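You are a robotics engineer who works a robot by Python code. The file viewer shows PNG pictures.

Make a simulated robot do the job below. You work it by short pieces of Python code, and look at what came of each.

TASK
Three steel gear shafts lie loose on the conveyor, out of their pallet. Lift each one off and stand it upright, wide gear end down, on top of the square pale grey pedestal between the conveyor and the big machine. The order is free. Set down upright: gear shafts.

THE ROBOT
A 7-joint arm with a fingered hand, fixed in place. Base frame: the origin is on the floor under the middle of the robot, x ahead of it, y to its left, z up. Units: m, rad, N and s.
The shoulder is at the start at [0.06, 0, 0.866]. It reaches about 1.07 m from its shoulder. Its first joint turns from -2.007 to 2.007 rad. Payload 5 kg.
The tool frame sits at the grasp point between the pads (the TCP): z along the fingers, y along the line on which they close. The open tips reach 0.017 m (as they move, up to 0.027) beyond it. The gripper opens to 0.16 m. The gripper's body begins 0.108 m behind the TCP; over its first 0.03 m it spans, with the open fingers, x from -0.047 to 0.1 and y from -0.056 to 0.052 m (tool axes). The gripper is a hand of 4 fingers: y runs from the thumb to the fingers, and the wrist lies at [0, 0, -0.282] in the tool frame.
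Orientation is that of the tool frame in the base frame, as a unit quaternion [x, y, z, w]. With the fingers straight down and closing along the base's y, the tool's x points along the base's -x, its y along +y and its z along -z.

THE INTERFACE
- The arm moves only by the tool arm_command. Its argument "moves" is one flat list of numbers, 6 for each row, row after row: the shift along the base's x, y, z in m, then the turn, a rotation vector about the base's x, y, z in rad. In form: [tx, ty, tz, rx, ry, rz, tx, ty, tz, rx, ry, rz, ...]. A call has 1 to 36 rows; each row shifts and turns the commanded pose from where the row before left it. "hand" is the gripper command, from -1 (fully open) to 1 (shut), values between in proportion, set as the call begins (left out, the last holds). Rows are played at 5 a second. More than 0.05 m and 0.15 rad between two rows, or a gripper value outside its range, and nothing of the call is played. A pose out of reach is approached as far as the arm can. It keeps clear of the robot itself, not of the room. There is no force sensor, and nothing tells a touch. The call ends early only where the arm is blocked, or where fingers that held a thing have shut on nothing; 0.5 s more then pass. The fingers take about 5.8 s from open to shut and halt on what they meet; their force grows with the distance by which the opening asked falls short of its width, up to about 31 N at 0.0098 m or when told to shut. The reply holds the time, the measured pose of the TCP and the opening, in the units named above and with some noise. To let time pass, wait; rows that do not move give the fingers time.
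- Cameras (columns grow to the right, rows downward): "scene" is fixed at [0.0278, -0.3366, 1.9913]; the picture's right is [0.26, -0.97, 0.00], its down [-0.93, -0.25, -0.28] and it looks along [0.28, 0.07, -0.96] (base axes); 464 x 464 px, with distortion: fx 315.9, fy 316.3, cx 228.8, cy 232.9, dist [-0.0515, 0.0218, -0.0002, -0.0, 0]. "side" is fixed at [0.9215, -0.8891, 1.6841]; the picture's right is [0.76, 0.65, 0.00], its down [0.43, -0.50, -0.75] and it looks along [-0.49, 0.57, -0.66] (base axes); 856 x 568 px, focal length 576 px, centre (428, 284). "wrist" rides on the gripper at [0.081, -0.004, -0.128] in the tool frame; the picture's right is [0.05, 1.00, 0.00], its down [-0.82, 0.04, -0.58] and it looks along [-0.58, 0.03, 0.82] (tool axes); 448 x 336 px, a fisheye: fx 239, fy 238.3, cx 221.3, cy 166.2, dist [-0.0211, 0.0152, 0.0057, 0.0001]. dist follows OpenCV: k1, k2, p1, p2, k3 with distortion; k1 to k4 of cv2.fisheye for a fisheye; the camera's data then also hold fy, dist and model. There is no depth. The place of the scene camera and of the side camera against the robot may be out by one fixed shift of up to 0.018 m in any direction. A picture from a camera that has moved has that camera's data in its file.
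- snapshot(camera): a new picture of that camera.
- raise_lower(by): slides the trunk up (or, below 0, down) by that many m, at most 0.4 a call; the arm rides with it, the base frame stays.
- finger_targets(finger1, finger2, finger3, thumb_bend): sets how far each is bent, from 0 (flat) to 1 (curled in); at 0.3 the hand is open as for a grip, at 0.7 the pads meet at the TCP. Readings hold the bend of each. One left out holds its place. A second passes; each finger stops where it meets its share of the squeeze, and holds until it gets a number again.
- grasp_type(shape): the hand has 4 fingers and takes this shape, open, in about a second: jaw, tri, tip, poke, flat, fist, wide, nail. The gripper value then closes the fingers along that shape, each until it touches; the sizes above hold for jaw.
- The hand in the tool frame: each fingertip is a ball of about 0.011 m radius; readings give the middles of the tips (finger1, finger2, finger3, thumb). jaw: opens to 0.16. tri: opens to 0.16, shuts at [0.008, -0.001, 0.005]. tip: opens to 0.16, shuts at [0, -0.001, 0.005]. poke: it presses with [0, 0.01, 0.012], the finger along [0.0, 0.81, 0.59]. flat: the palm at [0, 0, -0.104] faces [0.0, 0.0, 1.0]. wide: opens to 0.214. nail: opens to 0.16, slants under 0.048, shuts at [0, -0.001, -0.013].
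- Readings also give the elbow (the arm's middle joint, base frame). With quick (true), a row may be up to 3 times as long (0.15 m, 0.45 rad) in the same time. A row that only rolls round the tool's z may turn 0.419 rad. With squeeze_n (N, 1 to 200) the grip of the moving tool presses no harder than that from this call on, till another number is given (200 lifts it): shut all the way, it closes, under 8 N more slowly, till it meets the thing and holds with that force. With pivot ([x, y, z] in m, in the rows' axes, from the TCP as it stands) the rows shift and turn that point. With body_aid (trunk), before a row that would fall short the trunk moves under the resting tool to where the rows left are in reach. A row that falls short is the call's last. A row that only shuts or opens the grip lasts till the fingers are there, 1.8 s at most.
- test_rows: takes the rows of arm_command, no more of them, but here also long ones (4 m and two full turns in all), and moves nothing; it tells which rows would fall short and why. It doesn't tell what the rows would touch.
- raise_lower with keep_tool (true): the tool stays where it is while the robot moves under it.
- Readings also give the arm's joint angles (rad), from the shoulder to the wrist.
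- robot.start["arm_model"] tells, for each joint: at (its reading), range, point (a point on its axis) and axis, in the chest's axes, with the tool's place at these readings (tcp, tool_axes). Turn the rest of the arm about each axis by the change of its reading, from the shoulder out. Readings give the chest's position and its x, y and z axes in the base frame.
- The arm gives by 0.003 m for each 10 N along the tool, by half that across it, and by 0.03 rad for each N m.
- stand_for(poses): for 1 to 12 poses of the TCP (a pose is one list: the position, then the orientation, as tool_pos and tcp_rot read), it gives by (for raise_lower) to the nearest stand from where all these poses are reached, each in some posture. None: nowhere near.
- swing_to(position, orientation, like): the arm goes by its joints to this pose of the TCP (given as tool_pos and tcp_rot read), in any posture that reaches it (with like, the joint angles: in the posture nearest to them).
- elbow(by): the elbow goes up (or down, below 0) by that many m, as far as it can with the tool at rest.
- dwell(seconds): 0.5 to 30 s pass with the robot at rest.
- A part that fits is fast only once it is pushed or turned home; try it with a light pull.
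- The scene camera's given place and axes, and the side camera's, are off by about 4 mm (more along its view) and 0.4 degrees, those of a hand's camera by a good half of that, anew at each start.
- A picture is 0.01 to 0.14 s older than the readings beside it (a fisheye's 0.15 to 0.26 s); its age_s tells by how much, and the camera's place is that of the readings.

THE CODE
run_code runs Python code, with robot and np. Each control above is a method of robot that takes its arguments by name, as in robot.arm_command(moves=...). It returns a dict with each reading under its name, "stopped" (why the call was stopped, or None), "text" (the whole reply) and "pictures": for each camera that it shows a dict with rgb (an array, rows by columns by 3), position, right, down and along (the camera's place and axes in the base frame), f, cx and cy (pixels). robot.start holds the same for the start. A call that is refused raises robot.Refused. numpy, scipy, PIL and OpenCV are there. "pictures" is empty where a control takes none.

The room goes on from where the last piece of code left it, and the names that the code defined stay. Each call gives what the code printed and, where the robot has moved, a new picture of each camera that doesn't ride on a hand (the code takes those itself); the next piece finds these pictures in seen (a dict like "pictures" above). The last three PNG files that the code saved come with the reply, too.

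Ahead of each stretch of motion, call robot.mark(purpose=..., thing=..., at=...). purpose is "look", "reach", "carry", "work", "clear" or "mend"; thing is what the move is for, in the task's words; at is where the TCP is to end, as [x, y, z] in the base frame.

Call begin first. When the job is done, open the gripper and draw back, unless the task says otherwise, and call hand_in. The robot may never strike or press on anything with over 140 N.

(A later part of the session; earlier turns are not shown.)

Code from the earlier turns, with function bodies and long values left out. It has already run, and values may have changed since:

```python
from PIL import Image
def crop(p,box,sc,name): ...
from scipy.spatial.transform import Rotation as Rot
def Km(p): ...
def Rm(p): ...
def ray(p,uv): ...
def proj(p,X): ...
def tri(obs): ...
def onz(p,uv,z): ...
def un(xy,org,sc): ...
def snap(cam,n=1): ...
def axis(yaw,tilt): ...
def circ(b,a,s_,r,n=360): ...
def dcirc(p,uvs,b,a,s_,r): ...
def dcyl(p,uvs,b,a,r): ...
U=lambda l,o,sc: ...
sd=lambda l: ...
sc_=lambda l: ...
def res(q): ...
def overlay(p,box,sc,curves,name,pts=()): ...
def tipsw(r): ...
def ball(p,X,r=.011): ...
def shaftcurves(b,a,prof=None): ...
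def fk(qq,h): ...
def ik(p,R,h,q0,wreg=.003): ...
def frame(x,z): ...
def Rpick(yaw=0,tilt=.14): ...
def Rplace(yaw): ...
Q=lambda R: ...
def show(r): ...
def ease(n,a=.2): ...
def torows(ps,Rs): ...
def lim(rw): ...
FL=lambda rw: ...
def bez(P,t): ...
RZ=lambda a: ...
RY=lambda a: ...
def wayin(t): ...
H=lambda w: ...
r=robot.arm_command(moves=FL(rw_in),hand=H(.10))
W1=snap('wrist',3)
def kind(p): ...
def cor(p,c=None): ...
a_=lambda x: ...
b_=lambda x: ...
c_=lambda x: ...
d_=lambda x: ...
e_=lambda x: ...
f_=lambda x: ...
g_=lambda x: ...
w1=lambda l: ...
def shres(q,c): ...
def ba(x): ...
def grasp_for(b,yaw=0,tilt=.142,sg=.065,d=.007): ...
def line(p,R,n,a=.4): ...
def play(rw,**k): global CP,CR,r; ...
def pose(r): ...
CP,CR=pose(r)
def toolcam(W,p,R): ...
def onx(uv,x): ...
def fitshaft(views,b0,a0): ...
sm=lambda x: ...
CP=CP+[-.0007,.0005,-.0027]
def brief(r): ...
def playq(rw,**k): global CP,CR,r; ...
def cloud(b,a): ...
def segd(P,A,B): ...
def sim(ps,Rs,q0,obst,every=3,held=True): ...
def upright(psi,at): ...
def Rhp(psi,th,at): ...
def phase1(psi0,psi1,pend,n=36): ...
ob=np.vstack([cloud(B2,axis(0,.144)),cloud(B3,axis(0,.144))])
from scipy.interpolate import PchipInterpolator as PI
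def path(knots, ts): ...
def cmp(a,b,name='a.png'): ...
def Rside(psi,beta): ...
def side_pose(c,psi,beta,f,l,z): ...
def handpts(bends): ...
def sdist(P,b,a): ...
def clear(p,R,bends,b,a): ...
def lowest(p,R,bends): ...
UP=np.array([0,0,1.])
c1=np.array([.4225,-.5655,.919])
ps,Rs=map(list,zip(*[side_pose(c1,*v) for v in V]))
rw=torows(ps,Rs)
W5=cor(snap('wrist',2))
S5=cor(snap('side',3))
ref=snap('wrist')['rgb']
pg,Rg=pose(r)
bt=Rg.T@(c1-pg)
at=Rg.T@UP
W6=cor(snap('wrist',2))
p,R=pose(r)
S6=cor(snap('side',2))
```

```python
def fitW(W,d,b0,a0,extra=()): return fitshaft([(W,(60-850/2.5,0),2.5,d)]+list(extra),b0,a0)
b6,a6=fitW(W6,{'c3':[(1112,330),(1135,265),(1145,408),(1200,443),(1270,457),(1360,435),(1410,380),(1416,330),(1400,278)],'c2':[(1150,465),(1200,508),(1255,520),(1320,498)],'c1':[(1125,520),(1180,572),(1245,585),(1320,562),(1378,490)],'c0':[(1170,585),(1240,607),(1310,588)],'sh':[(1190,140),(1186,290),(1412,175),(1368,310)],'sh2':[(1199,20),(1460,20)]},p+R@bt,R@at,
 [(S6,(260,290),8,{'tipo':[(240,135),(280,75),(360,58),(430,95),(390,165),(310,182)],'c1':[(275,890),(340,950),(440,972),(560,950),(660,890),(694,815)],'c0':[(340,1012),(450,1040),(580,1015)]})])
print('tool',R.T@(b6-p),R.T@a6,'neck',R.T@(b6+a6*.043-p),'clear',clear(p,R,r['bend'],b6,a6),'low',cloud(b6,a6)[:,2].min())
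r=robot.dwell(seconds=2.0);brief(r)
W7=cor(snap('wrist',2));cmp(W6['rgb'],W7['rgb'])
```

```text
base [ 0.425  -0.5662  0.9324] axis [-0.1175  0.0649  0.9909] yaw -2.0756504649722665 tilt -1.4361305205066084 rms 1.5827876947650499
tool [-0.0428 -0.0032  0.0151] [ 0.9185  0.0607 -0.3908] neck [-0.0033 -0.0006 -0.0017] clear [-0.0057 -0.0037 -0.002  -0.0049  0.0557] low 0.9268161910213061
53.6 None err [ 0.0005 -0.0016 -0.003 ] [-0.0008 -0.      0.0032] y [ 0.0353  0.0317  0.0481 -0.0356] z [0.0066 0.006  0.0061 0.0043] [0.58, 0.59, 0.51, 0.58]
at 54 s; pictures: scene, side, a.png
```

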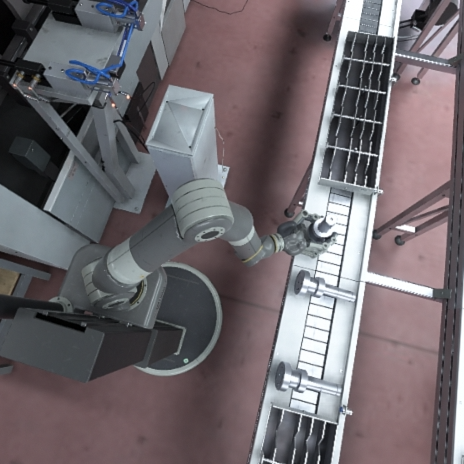

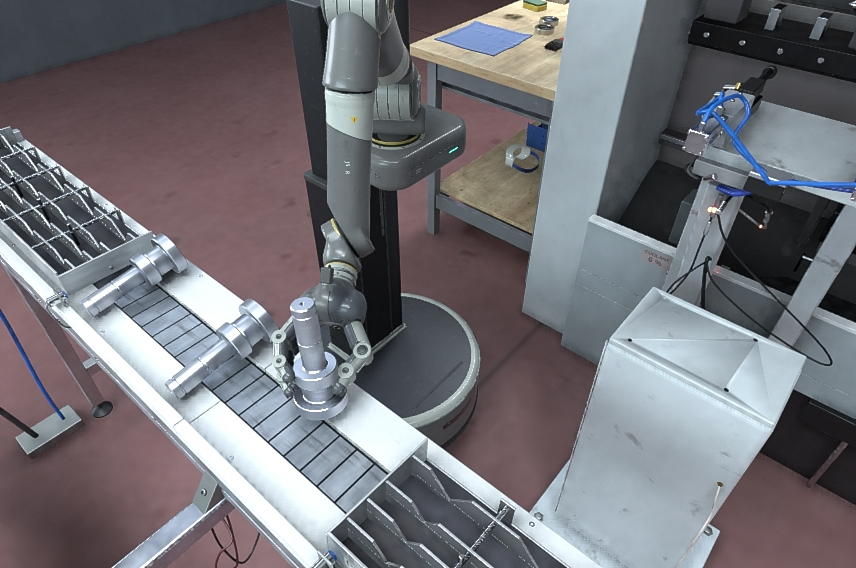

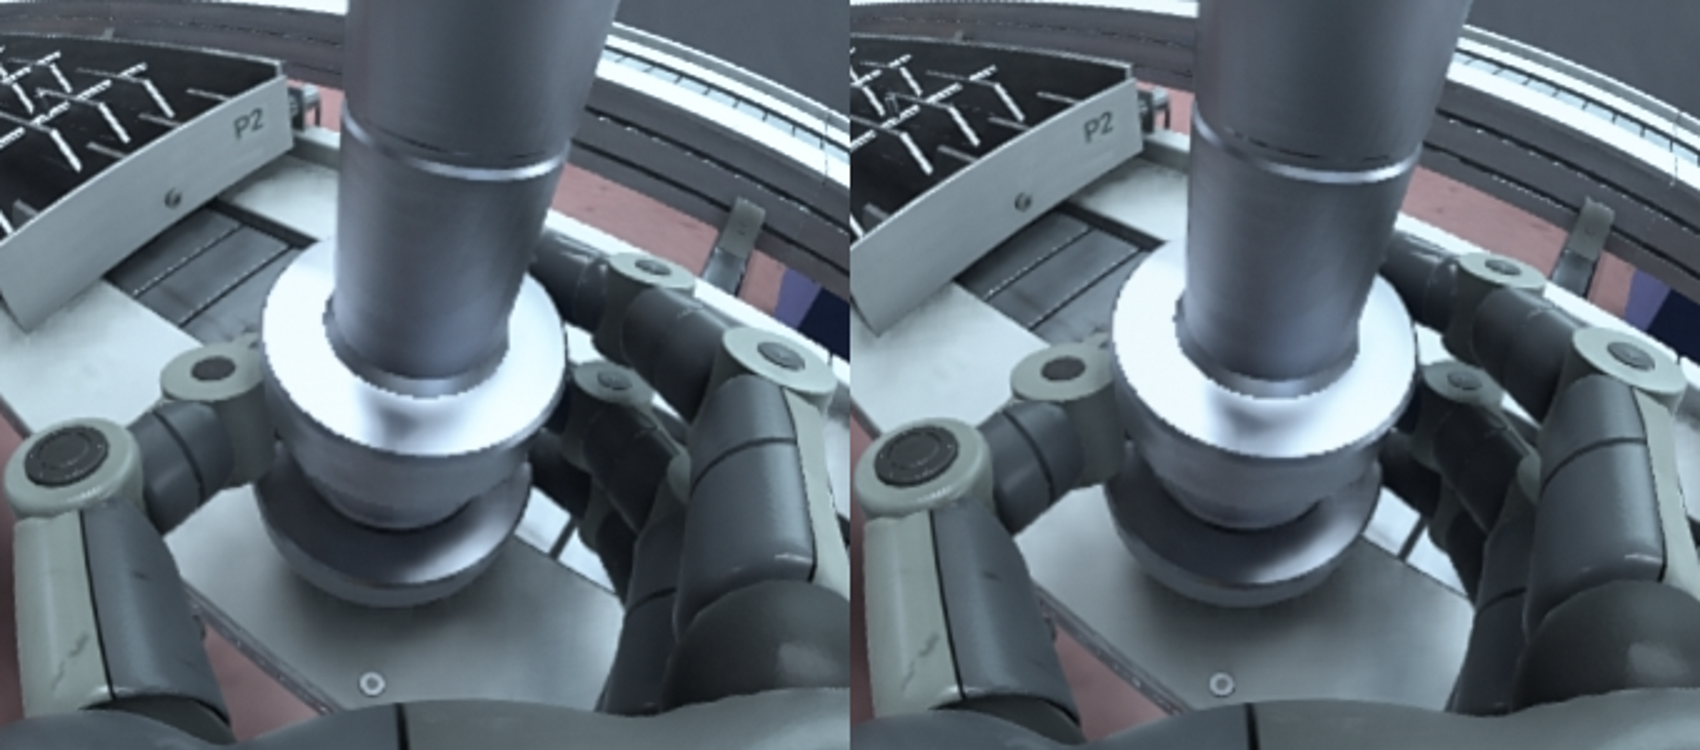

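```python
bt=R.T@(b6-p);at=R.T@a6
Rn=upright(-.93,at)
playq(line(CP+[.004,.004,.014],Rn,8,.5))
robot.snapshot(camera='wrist');W8=cor(snap('wrist',2));cmp(W7['rgb'],W8['rgb'])
p,R=pose(r);S8=cor(snap('side',2));C8=cor(snap('scene',2))
overlay(S8,(260,280,380,420),8,shaftcurves(p+R@bt,R@at),'b.png')
overlay(W8,(120,0,330,260),4,shaftcurves(p+R@bt,R@at)+[circ(p+R@bt,R@at,.1225,.0177,60)],'c.png')
```

```text
56.1 None err [-0.0001 -0.0004  0.0002] [ 0.0027  0.0012 -0.0006] y [ 0.0353  0.0317  0.0481 -0.0356] z [0.0066 0.006  0.0061 0.0043] [0.58, 0.59, 0.51, 0.58]
at 56 s; pictures: scene, side, a.png, b.png, c.png
```

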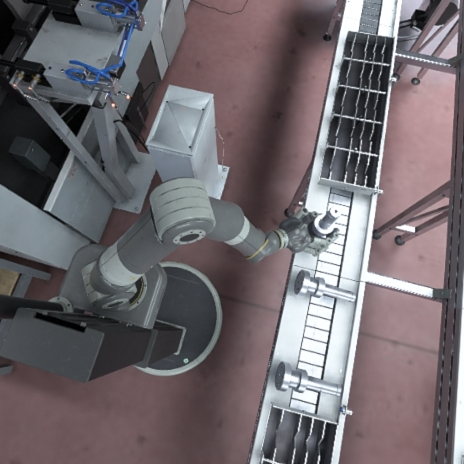

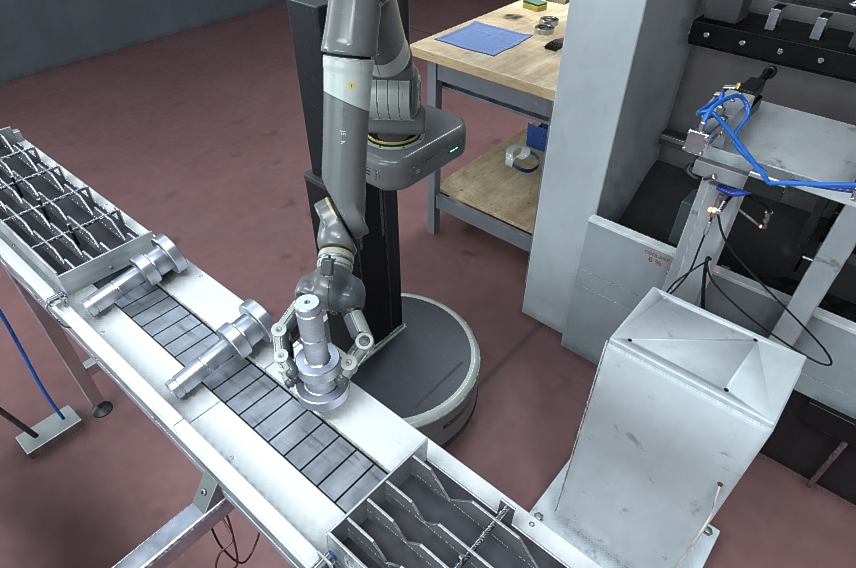

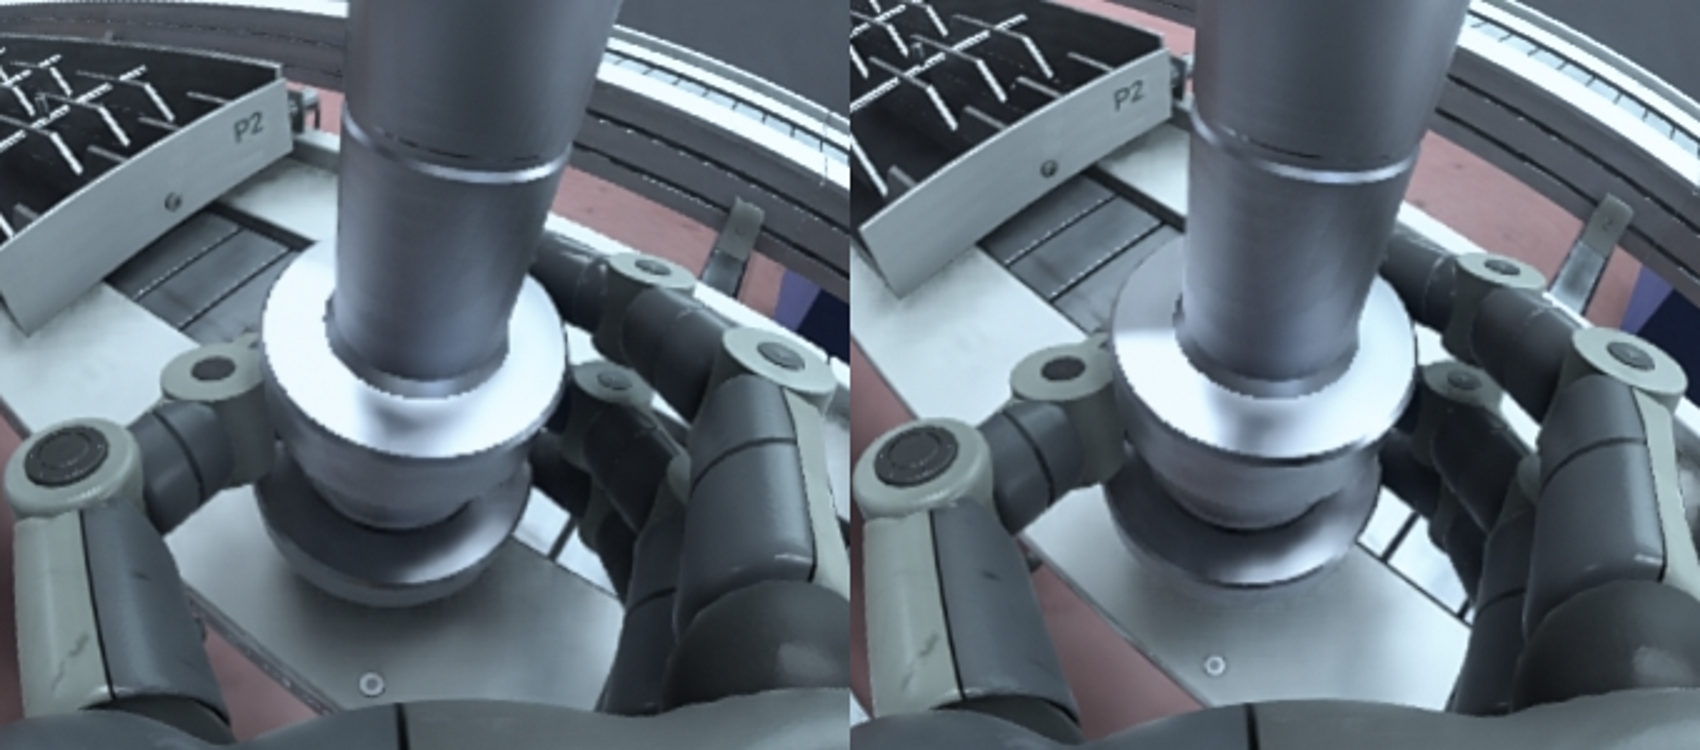

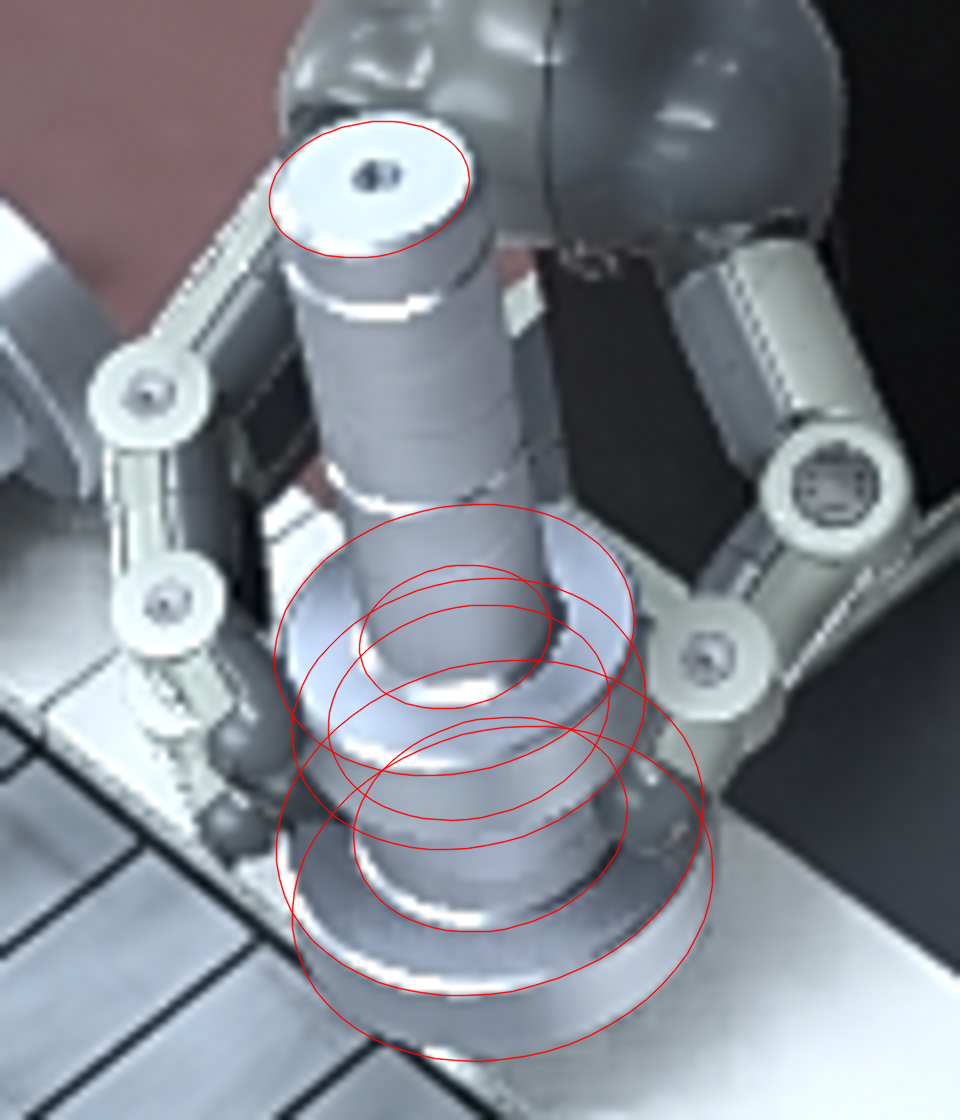

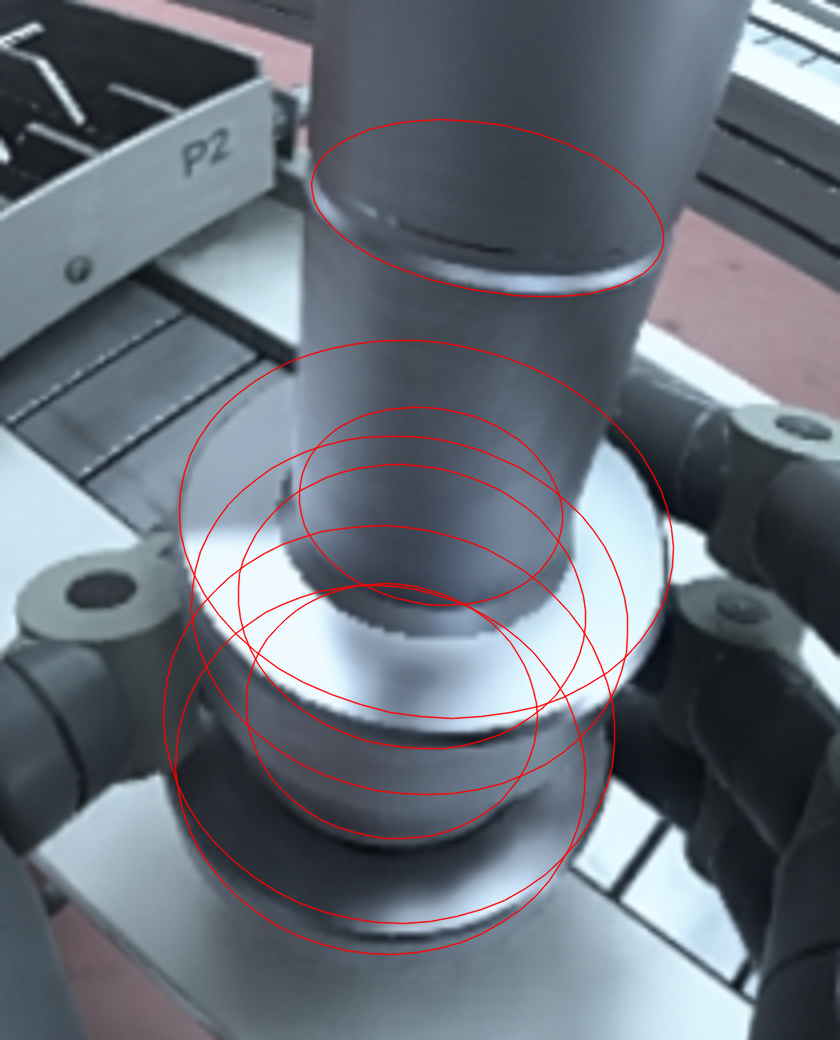

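```python
bt=bt+[-.0005,-.0005,-.0015]
SPOT=[np.array([.935,.135,.8]),np.array([.836,.10,.8]),np.array([.737,.065,.8])];PSI=.36
def carry_path(psiA,spot,n=36,h=.025,c1=None,lead=1.):
    Re=upright(PSI,at);pe=spot+[0,0,h]-Re@bt;ps=[];Rs=[]
    dR=Rot.from_matrix(upright(psiA,at).T@CR).as_rotvec()
    for t in ease(n,.42):
        ps.append(bez([CP,CP+[.14,.17,.03] if c1 is None else c1,pe+[-.08,-.2,.12],pe],t));Rs.append(upright(psiA+(PSI-psiA)*t**lead,at)@Rot.from_rotvec(dR*(1-t)).as_matrix())
    return ps,Rs
ps,Rs=carry_path(-.93,SPOT[0]);rw=torows(ps,Rs);t=robot.test_rows(moves=FL(rw))['text'];print(lim(rw),t,r['joint angles'])
sim(ps,Rs,r['joint angles'],ob,3)
```

```text
(36, np.float64(0.0394), np.float64(0.0516)) every row is in reach
fingertips at the last pose, as now bent (base frame): [[0.968, 0.111, 0.898], [0.957, 0.108, 0.87], [0.952, 0.087, 0.843], [0.929, 0.17, 0.866]] [0.951, 0.586, -0.091, 2.234, 2.733, 0.997, -1.798]
0 [ 0.425 -0.561  0.995] [ 0.95  0.59 -0.09  2.23  2.73  0.99 -1.8 ] dq 0.01 e 0.0000 low 0.950 hand 0.061 wrist 0.085 fore 0.137
3 [ 0.433 -0.552  0.997] [ 0.94  0.58 -0.08  2.24  2.72  1.   -1.8 ] dq 0.01 e 0.0000 low 0.951 hand 0.069 wrist 0.092 fore 0.143
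6 [ 0.458 -0.522  1.   ] [ 0.92  0.56 -0.06  2.27  2.7   1.   -1.81] dq 0.01 e 0.0000 low 0.955 hand 0.097 wrist 0.115 fore 0.162
9 [ 0.501 -0.471  1.004] [ 0.86  0.53 -0.02  2.3   2.68  1.01 -1.84] dq 0.02 e 0.0000 low 0.959 hand 0.148 wrist 0.155 fore 0.195
12 [ 0.56  -0.4    1.005] [ 0.77  0.53  0.04  2.31  2.71  1.01 -1.88] dq 0.04 e 0.0000 low 0.960 hand 0.220 wrist 0.213 fore 0.242
15 [ 0.631 -0.315  1.   ] [ 0.64  0.56  0.11  2.28  2.77  1.   -1.93] dq 0.04 e 0.0000 low 0.955 hand 0.301 wrist 0.286 fore 0.301
18 [ 0.705 -0.224  0.989] [ 0.52  0.62  0.17  2.19  2.82  0.96 -1.98] dq 0.04 e 0.0000 low 0.944 hand 0.384 wrist 0.358 fore 0.368
21 [ 0.776 -0.132  0.971] [ 0.4   0.73  0.22  2.04  2.85  0.9  -2.01] dq 0.05 e 0.0000 low 0.926 hand 0.470 wrist 0.427 fore 0.437
24 [ 0.839 -0.043  0.948] [ 0.31  0.86  0.27  1.85  2.83  0.81 -2.02] dq 0.07 e 0.0000 low 0.902 hand 0.552 wrist 0.496 fore 0.492
27 [0.888 0.034 0.92 ] [ 0.25  1.    0.31  1.65  2.78  0.71 -2.01] dq 0.06 e 0.0000 low 0.875 hand 0.621 wrist 0.555 fore 0.520
30 [0.919 0.09  0.895] [ 0.22  1.12  0.36  1.48  2.69  0.62 -1.97] dq 0.05 e 0.0000 low 0.850 hand 0.672 wrist 0.598 fore 0.527
33 [0.935 0.125 0.877] [ 0.2   1.21  0.41  1.36  2.61  0.56 -1.93] dq 0.03 e 0.0000 low 0.832 hand 0.701 wrist 0.623 fore 0.529
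36 [0.939 0.136 0.87 ] [ 0.2   1.24  0.43  1.32  2.57  0.53 -1.92] dq 0.00 e 0.0000 low 0.825 hand 0.710 wrist 0.631 fore 0.529
maxdq 0.06688619935456619
at 56 s; pictures: scene, side
```

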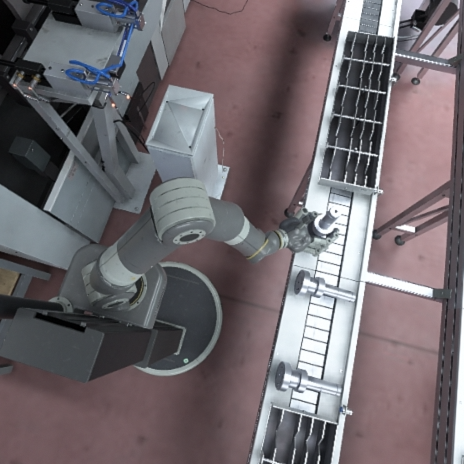

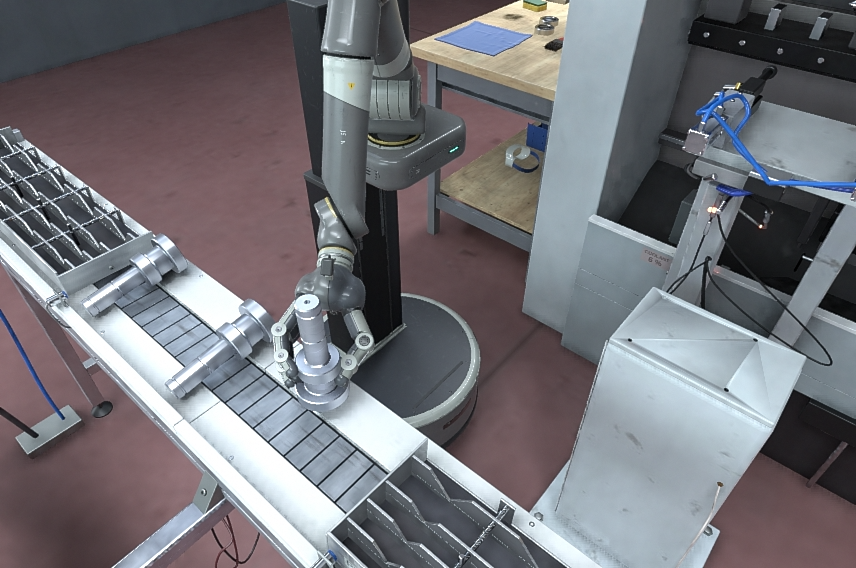

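```python
def carry_path(psiA,spot,n=36,h=.025,c1=None,lead=.7,c2=(-.08,-.2,.12)):
    Re=upright(PSI,at);pe=spot+[0,0,h]-Re@bt;ps=[];Rs=[]
    dR=Rot.from_matrix(upright(psiA,at).T@CR).as_rotvec()
    for t in ease(n,.42):
        ps.append(bez([CP,CP+([.14,.17,.03] if c1 is None else c1),pe+np.array(c2),pe],t));Rs.append(upright(psiA+(PSI-psiA)*(t+lead*t*(1-t)),at)@Rot.from_rotvec(dR*(1-t)).as_matrix())
    return ps,Rs
def simq(ps,Rs,q0,obst):
    qq=np.array(q0);Qs=[];c=[]
    for p,R in zip(ps,Rs):
        qq,e=ik(p,R,1.164,qq,.001);pts=fk(qq,1.164)[2];Qs.append(qq)
        c.append([segd(obst,p-R[:,2]*.1,p-R[:,2]*.2)-.065,segd(obst,p-R[:,2]*.22,pts[5])-.08,segd(obst,pts[4],pts[5])-.07,-e])
    Qs=np.array(Qs);c=np.array(c).min(0);print('qmin',Qs.min(0).round(2),'qmax',Qs.max(0).round(2),'dq',np.abs(np.diff(Qs,axis=0)).max().round(3),'clear',c.round(3));return Qs,c
ps,Rs=carry_path(-.93,SPOT[0]);rw=torows(ps,Rs);t=robot.test_rows(moves=FL(rw))['text'];print(lim(rw),t)
Qs,c=simq(ps,Rs,r['joint angles'],ob)
if t.startswith('every') and Qs[:,4].max()<2.78 and c[:3].min()>.03:
    playq(rw);print(r['joint angles'])
    robot.snapshot(camera='wrist');W9=cor(snap('wrist',2));cmp(W8['rgb'],W9['rgb'])
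    p,R=pose(r);S9=cor(snap('side',2));C9=cor(snap('scene',2))
    TOP=np.array([[.674,.208,.8],[1.002,.208,.8],[1.002,-.008,.8],[.674,-.008,.8],[.674,.208,.8]]);TOP=np.vstack([np.linspace(TOP[i],TOP[i+1],20) for i in range(4)])
    overlay(S9,(640,220,840,430),5,shaftcurves(p+R@bt,R@at)+[TOP],'b.png')
    overlay(W9,(0,0,448,336),3,shaftcurves(p+R@bt,R@at)+[TOP[8:52]],'c.png',[[.908,.1857,.8],[.908,.015,.8]])
```

```text
(36, np.float64(0.0394), np.float64(0.0652)) every row is in reach
fingertips at the last pose, as now bent (base frame): [[0.968, 0.111, 0.898], [0.957, 0.108, 0.87], [0.952, 0.087, 0.843], [0.929, 0.17, 0.866]]
qmin [ 0.14  0.54 -0.09  1.32  2.34  0.56 -1.82] qmax [ 0.96  1.22  0.33  2.28  2.73  1.02 -1.76] dq 0.065 clear [ 0.061  0.085  0.137 -0.   ]
63.8 None err [ 0.0008  0.0013 -0.0021] [0.0057 0.0055 0.0014] y [ 0.0353  0.0317  0.0481 -0.0356] z [0.0066 0.006  0.0061 0.0043] [0.58, 0.59, 0.52, 0.58]
[0.147, 1.218, 0.339, 1.325, 2.531, 0.56, -1.806]
at 64 s; pictures: scene, side, a.png, b.png, c.png
```

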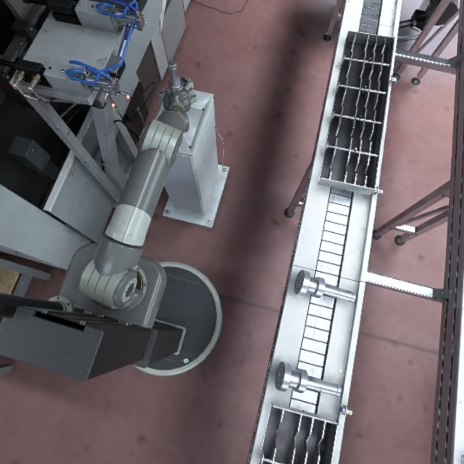

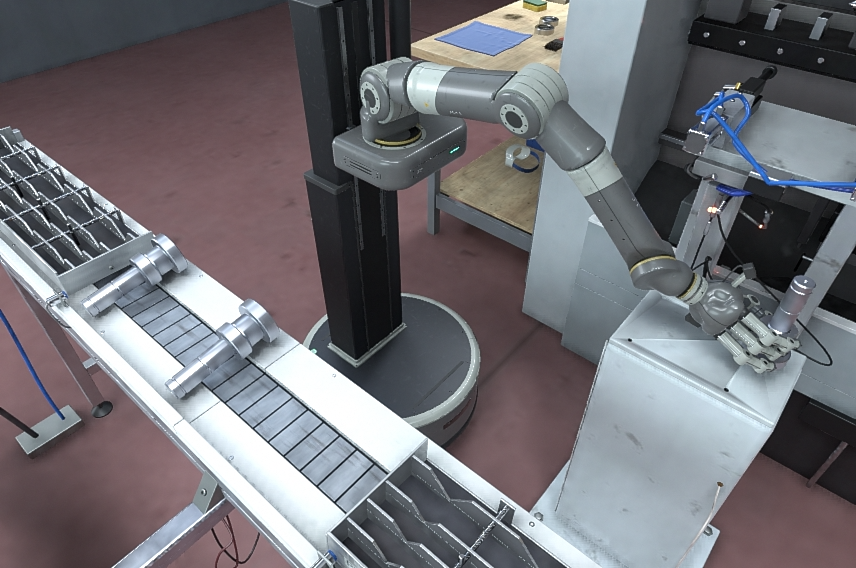

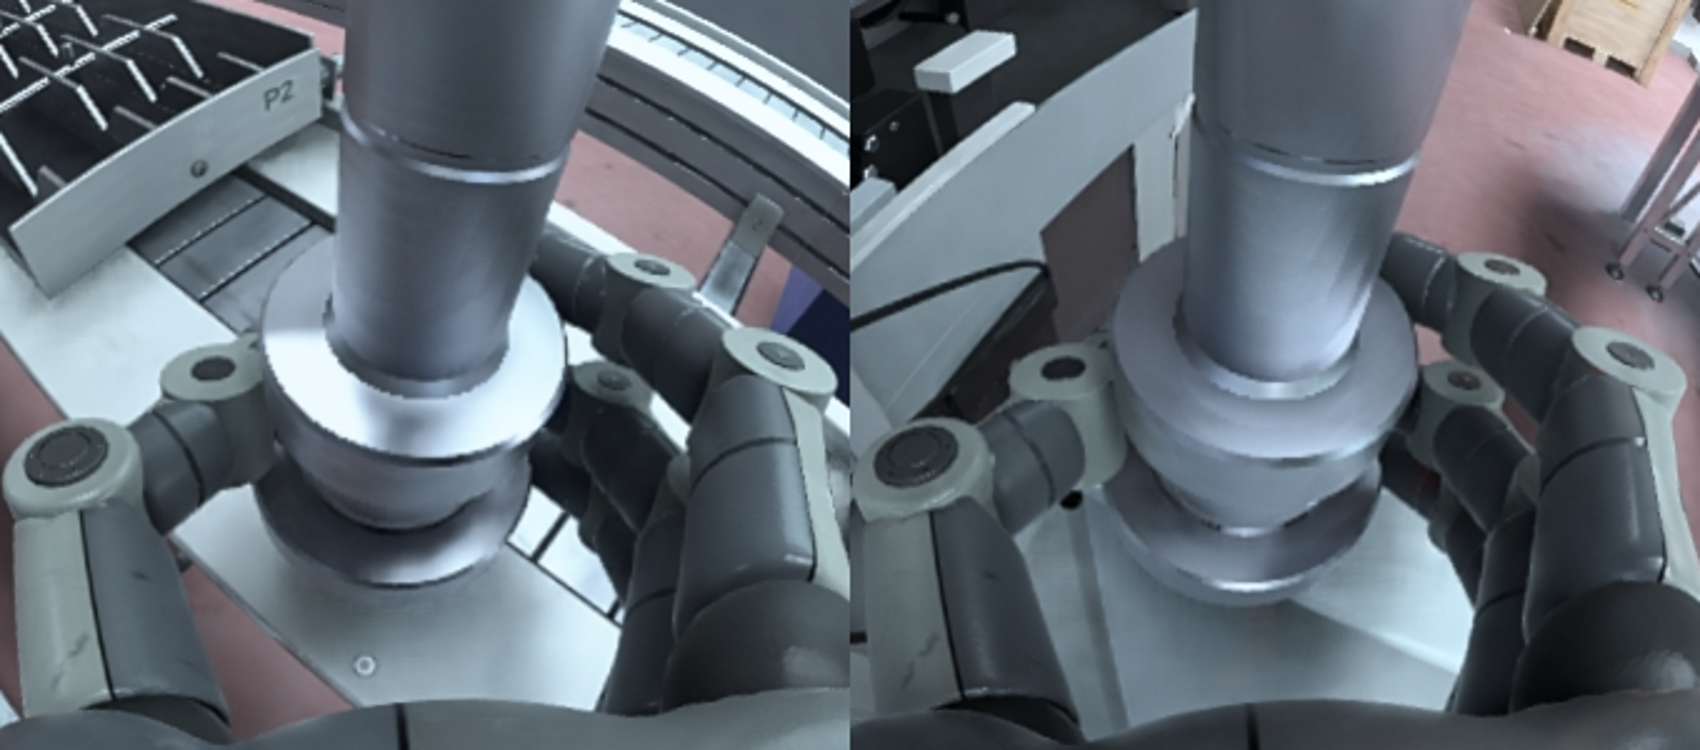

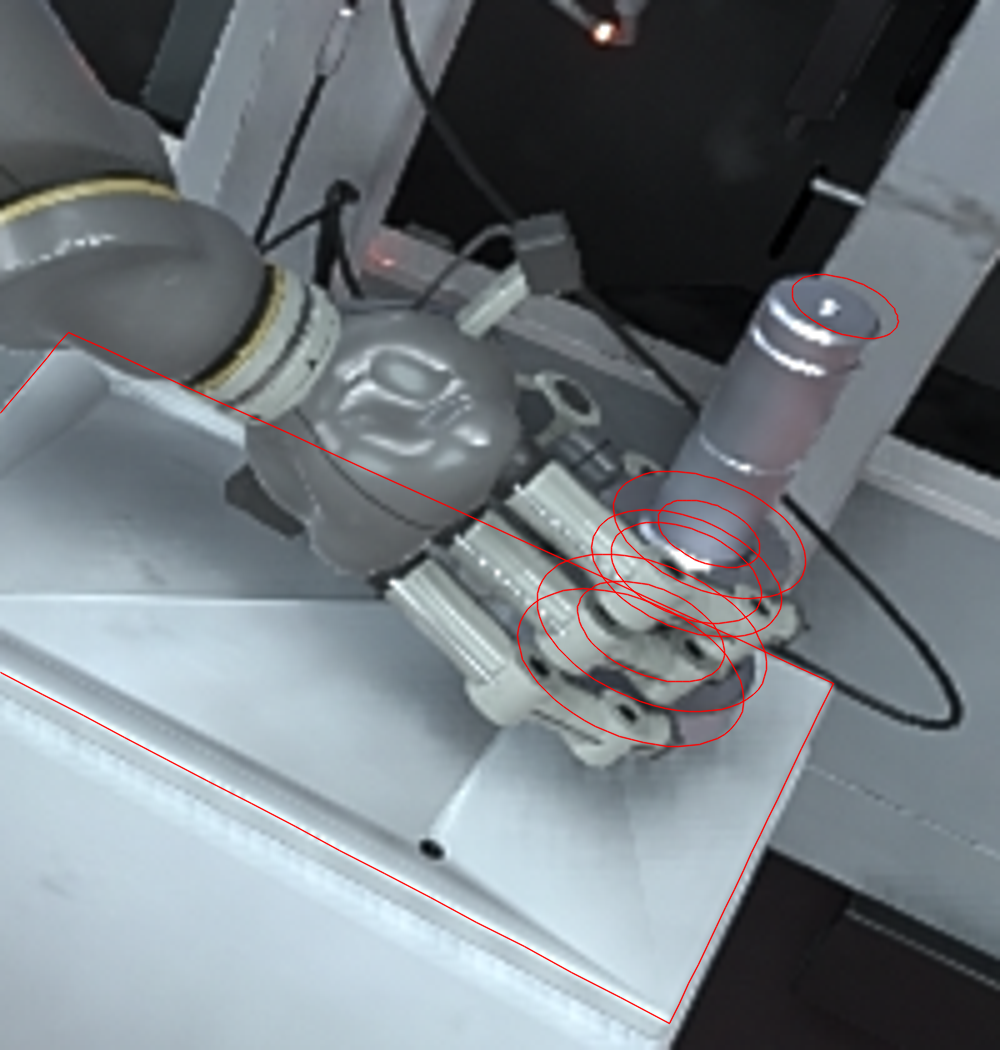

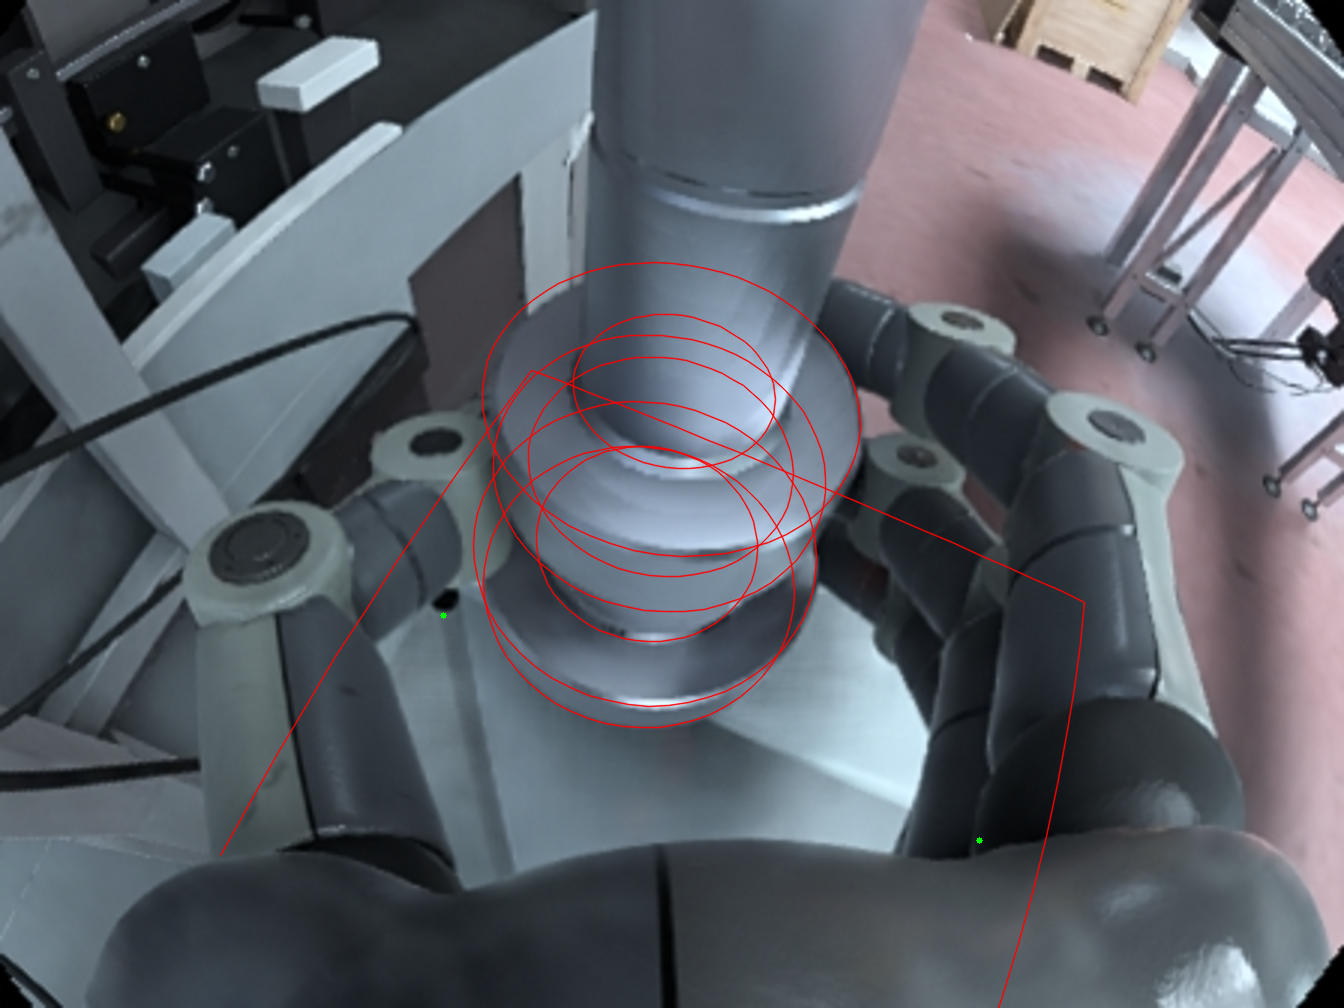

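```python
Rn=Rot.from_rotvec(RZ(PSI)@[0,.012,0]).as_matrix()@CR
tgt=CP+[.001,0,-.027];rv=Rot.from_matrix(Rn@CR.T).as_rotvec()
wts=np.array([3,5,5,4,3,2,2,2,1.]);wts/=wts.sum()
playq(np.outer(wts,np.r_[tgt-CP,rv]))
p,R=pose(r);print('base',p+R@bt)
robot.snapshot(camera='wrist');W10=cor(snap('wrist',2));cmp(W9['rgb'],W10['rgb'])
```

```text
65.8 None err [-0.0007  0.0025  0.0039] [ 0.0004 -0.0002  0.0028] y [ 0.0353  0.0317  0.0481 -0.0356] z [0.0066 0.006  0.0061 0.0043] [0.58, 0.59, 0.52, 0.58]
base [0.9348 0.1373 0.8019]
at 66 s; pictures: scene, side, a.png
```

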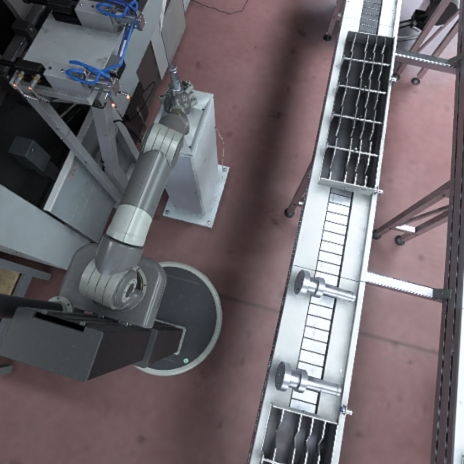

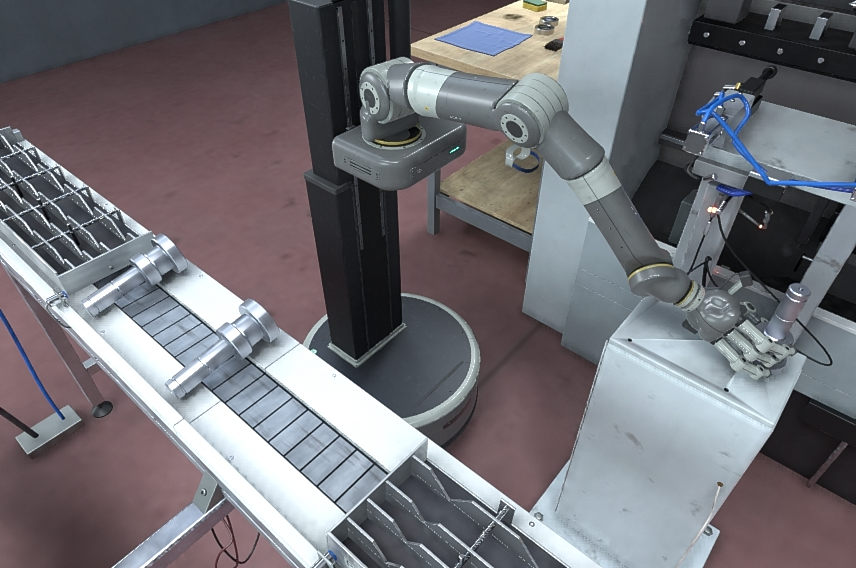

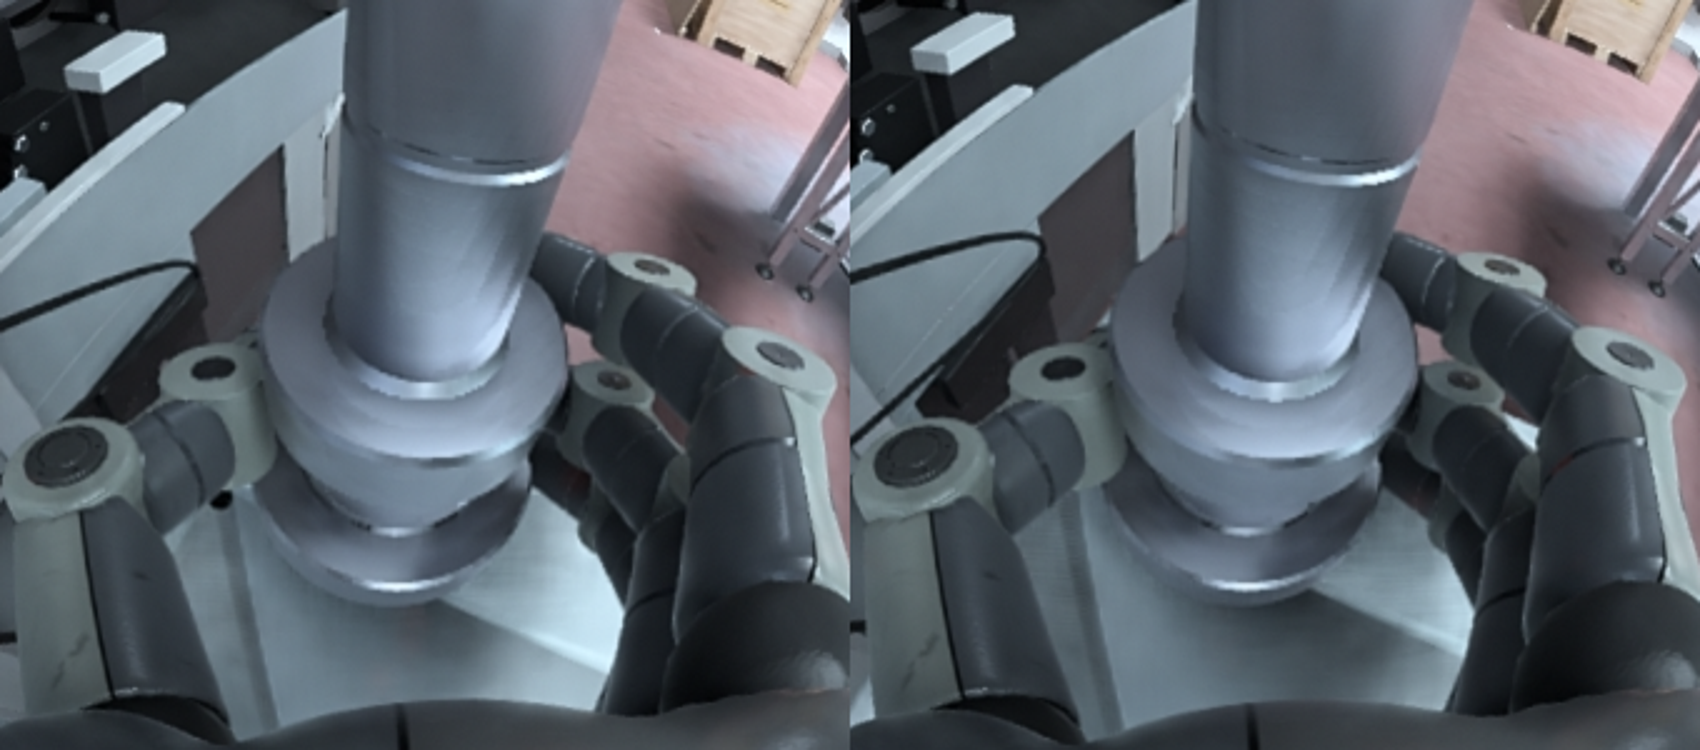

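```python
print('plate edges',onz(cor(W1),un((845,862),(160,0),7),.918),onz(cor(W1),un((936,512),(160,0),7),.918),onz(W5,un((605,845),(0,0),3),.918),onz(W5,un((330,635),(0,0),3),.918),onz(W5,un((860,642),(0,0),3),.918),onz(W5,un((440,395),(0,0),3),.918))
placed=[np.array([.935,.137,.802])]
ZC=.9185;RW=.0414;S1_=.0207;TL=.144
B2=np.array([.2265,-.5225,.9615]);B3=np.array([-.067,-.5225,.9615])
SG=.135
def shank_grasp(b,yaw=0,d=.0025):
    a=axis(yaw,TL);R=frame(a,[0,0,-1]-a*(a@[0,0,-1]));return b+a*SG+R[:,2]*d-R@np.array([0,-.001,.005]),R
G,GR=shank_grasp(B2);print(G)
def away(G,psiE,n=36,mid=None):
    c=CP;h=np.array([np.cos(PSI),np.sin(PSI),0]);be=-np.arcsin(CR[2,2]);pre=G+[0,0,.085]
    K=[[0,*c,PSI,be],[6,*(c+[0,0,.006]-h*.002),PSI,be],[9,*(c+[0,0,.012]-h*.018),PSI,be],[13,*(c+[0,-.012,.06]-h*.105),PSI,be+.03]]+mid+[[n,*pre,psiE,np.pi/2+TL],[n+1,*pre,psiE,np.pi/2+TL]]
    K=np.array(K);V=PI(K[:,0],K[:,1:])(np.arange(n+1));dR=Rot.from_matrix(Rside(PSI,be).T@CR).as_rotvec()
    return [v[:3] for v in V],[RZ(v[3])@RY(v[4])@Rside(0,0)@Rot.from_rotvec(dR*(1-sm((i-8)/10))).as_matrix() for i,v in enumerate(V)]
ps,Rs=away(G,-np.pi/2,mid=[[20,.65,-.17,1.03,.15,.85],[28,.39,-.47,1.08,-.7,1.4]])
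rw=torows(ps,Rs);print(lim(rw),robot.test_rows(moves=FL(rw))['text'],np.abs(Rs[-1]-GR).max())
Qs,c=simq(ps,Rs,r['joint angles'],ob);print(Qs[::4].round(2))
print([round(min(clear(ps[i],Rs[i],np.maximum(np.array(r['bend'])-.069*.2*max(i-1,0),.45),b,a).min() for b,a in[(placed[0],UP),(B2,axis(0,TL))]),3) for i in range(37)])
```

```text
plate edges [ 0.2897 -0.5019  0.918 ] [ 0.2909 -0.5799  0.918 ] [ 0.3904 -0.5014  0.918 ] [ 0.479  -0.4979  0.918 ] [ 0.3685 -0.5804  0.918 ] [ 0.5205 -0.5791  0.918 ]
[ 0.2255 -0.6565  0.9446]
(36, np.float64(0.0558), np.float64(0.1538)) every row is in reach
fingertips at the last pose, as now bent (base frame): [[0.19, -0.685, 1.019], [0.193, -0.656, 1.023], [0.177, -0.626, 1.028], [0.261, -0.656, 1.025]] 2.220446049250313e-16
qmin [ 0.14  0.52  0.33  0.94  2.22 -2.03 -1.87] qmax [ 1.82  1.27  1.29  2.1   2.86  0.71 -0.25] dq 0.316 clear [ 0.096  0.199  0.256 -0.   ]
[[ 0.14  1.27  0.34  1.28  2.53  0.56 -1.82]
 [ 0.14  1.27  0.34  1.29  2.53  0.56 -1.82]
 [ 0.15  1.24  0.34  1.34  2.54  0.58 -1.84]
 [ 0.23  1.05  0.33  1.65  2.52  0.69 -1.87]
 [ 0.48  0.71  0.39  2.    2.41  0.55 -1.67]
 [ 1.37  0.63  1.11  2.1   2.34 -0.19 -1.39]
 [ 1.78  0.54  1.29  2.02  2.7  -0.71 -1.36]
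 [ 1.81  0.59  1.12  1.74  2.86 -1.19 -1.06]
 [ 1.82  0.92  1.11  1.32  2.86 -1.69 -0.55]
 [ 1.79  1.17  1.21  0.94  2.86 -2.03 -0.25]]
[np.float64(-0.007), np.float64(-0.007), np.float64(-0.004), np.float64(-0.0), np.float64(0.002), np.float64(0.004), np.float64(0.005), np.float64(0.007), np.float64(0.01), np.float64(0.013), np.float64(0.018), np.float64(0.03), np.float64(0.048), np.float64(0.071), np.float64(0.099), np.float64(0.133), np.float64(0.173), np.float64(0.215), np.float64(0.26), np.float64(0.307), np.float64(0.354), np.float64(0.378), np.float64(0.337), np.float64(0.293), np.float64(0.249), np.float64(0.205), np.float64(0.164), np.float64(0.128), np.float64(0.101), np.float64(0.078), np.float64(0.061), np.float64(0.05), np.float64(0.05), np.float64(0.052), np.float64(0.054), np.float64(0.057), np.float64(0.059)]
at 66 s; pictures: scene, side
```

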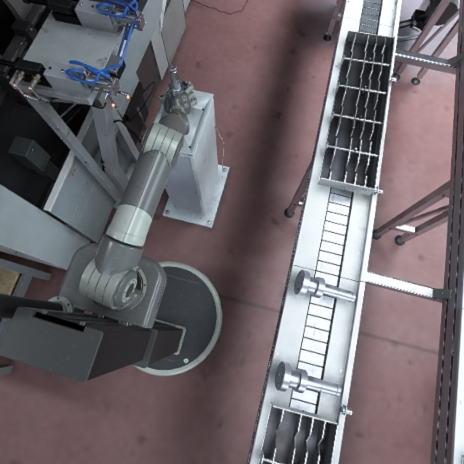

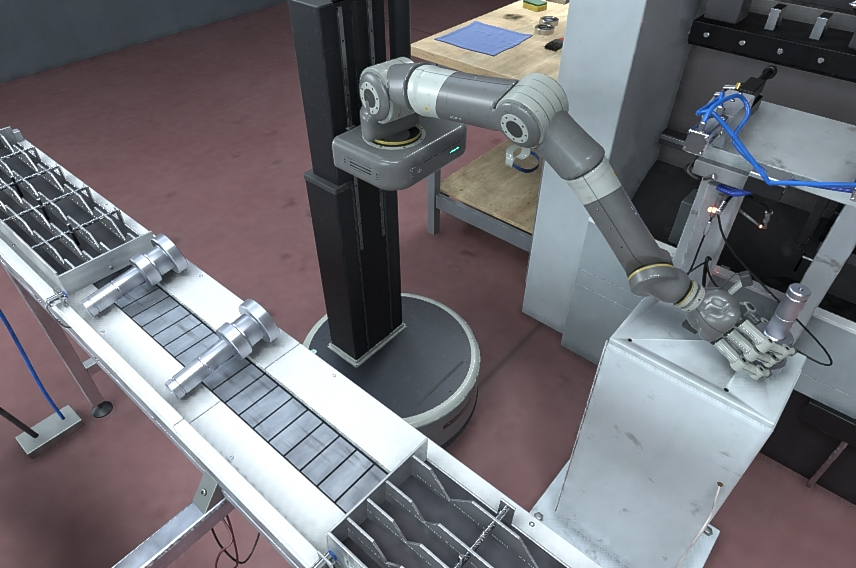

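```python
from scipy.interpolate import CubicSpline
def Rpb(psi,be): return RZ(psi)@RY(be)@Rside(0,0)
def retreat(back=.10,up=.06,n=16):
    c=CP;h=np.array([np.cos(PSI),np.sin(PSI),0]);be=-np.arcsin(CR[2,2]);dR=Rot.from_matrix(Rpb(PSI,be).T@CR).as_rotvec()
    ps=[c+np.array([0,0,.004])*sm(i/3)+(-h*back+np.array([0,0,up]))*sm((i-7)/(n-7)) for i in range(n+1)]
    return ps,[Rpb(PSI,be)@Rot.from_rotvec(dR*(1-sm((i-8)/(n-8)))).as_matrix() for i in range(n+1)],be
def transit(p0,be,pre,c1,c2,n,o1=(.5,.35),o2=(.1,1.1)):
    P=[np.r_[p0,PSI,be],np.r_[c1,o1],np.r_[c2,o2],np.r_[pre,-np.pi/2,np.pi/2+TL]]
    T=np.linspace(0,1,200);V=np.array([bez(P,t) for t in T]);d=np.diff(V,axis=0)
    L=np.r_[0,np.cumsum(np.hypot(np.linalg.norm(d[:,:3],axis=1)/.05,np.linalg.norm(d[:,3:],axis=1)/.15))]
    V=[bez(P,t) for t in np.interp(ease(n,.2)*L[-1],L,T)]
    return [v[:3] for v in V],[Rpb(v[3],v[4]) for v in V]
pa,Ra,be=retreat();pre=G+[0,0,.075]
pb,Rb=transit(pa[-1],be,pre,[.72,-.05,1.0],[.45,-.6,1.15],28)
ra=torows(pa,Ra);rb=torows(pb,Rb);print(lim(ra),lim(rb))
t=robot.test_rows(moves=FL(np.r_[torows(pa[::8],Ra[::8]),rb]))['text'];print(t)
Qs,c=simq(pa+pb,Ra+Rb,r['joint angles'],ob);print(Qs[17::4].round(2))
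print(np.round([clear(pa[i],Ra[i],np.maximum(np.array(r['bend'])-.069*.2*max(i-1,0),.45),placed[0],UP).min() for i in range(len(pa))],3))
cl=np.array([min(clear(p_,R_,[.5]*4,b,a).min() for b,a in[(placed[0],UP),(B2,axis(0,TL))]) for p_,R_ in zip(pb,Rb)]);print(cl.min(),np.array(pb)[::3])
```

```text
(16, np.float64(0.0194), np.float64(0.0121)) (28, np.float64(0.0553), np.float64(0.15))
every row is in reach
fingertips at the last pose, as now bent (base frame): [[0.191, -0.686, 1.009], [0.194, -0.656, 1.013], [0.178, -0.626, 1.018], [0.262, -0.656, 1.015]]
qmin [ 0.14  0.31 -0.65  0.96 -0.02  0.55 -1.86] qmax [1.05 1.27 0.4  2.13 2.54 1.8  1.  ] dq 0.189 clear [ 0.088  0.189  0.256 -0.   ]
[[ 0.25  0.99  0.34  1.74  2.53  0.75 -1.86]
 [ 0.49  0.82  0.38  1.95  2.26  0.76 -1.74]
 [ 0.85  0.52  0.37  2.12  1.72  0.62 -1.2 ]
 [ 0.91  0.33  0.11  2.06  1.02  0.64 -0.45]
 [ 0.81  0.35 -0.23  1.85  0.44  0.79  0.19]
 [ 0.78  0.55 -0.49  1.53  0.12  1.12  0.62]
 [ 0.93  0.85 -0.62  1.14 -0.01  1.57  0.88]
 [ 1.05  0.98 -0.65  0.96 -0.02  1.8   1.  ]]
[-0.007 -0.007 -0.004 -0.     0.002  0.004  0.006  0.008  0.01   0.012
  0.017  0.024  0.034  0.046  0.058  0.066  0.07 ]
0.045790621743653254 [[ 0.8469  0.1006  0.9073]
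 [ 0.8092  0.0508  0.9335]
 [ 0.7279 -0.0732  0.9823]
 [ 0.645  -0.2039  1.0216]
 [ 0.5641 -0.326   1.0496]
 [ 0.4847 -0.4352  1.0662]
 [ 0.4075 -0.527   1.0704]
 [ 0.334  -0.5967  1.0616]
 [ 0.2673 -0.6407  1.0405]
 [ 0.2283 -0.6557  1.0212]]
at 66 s; pictures: scene, side
```

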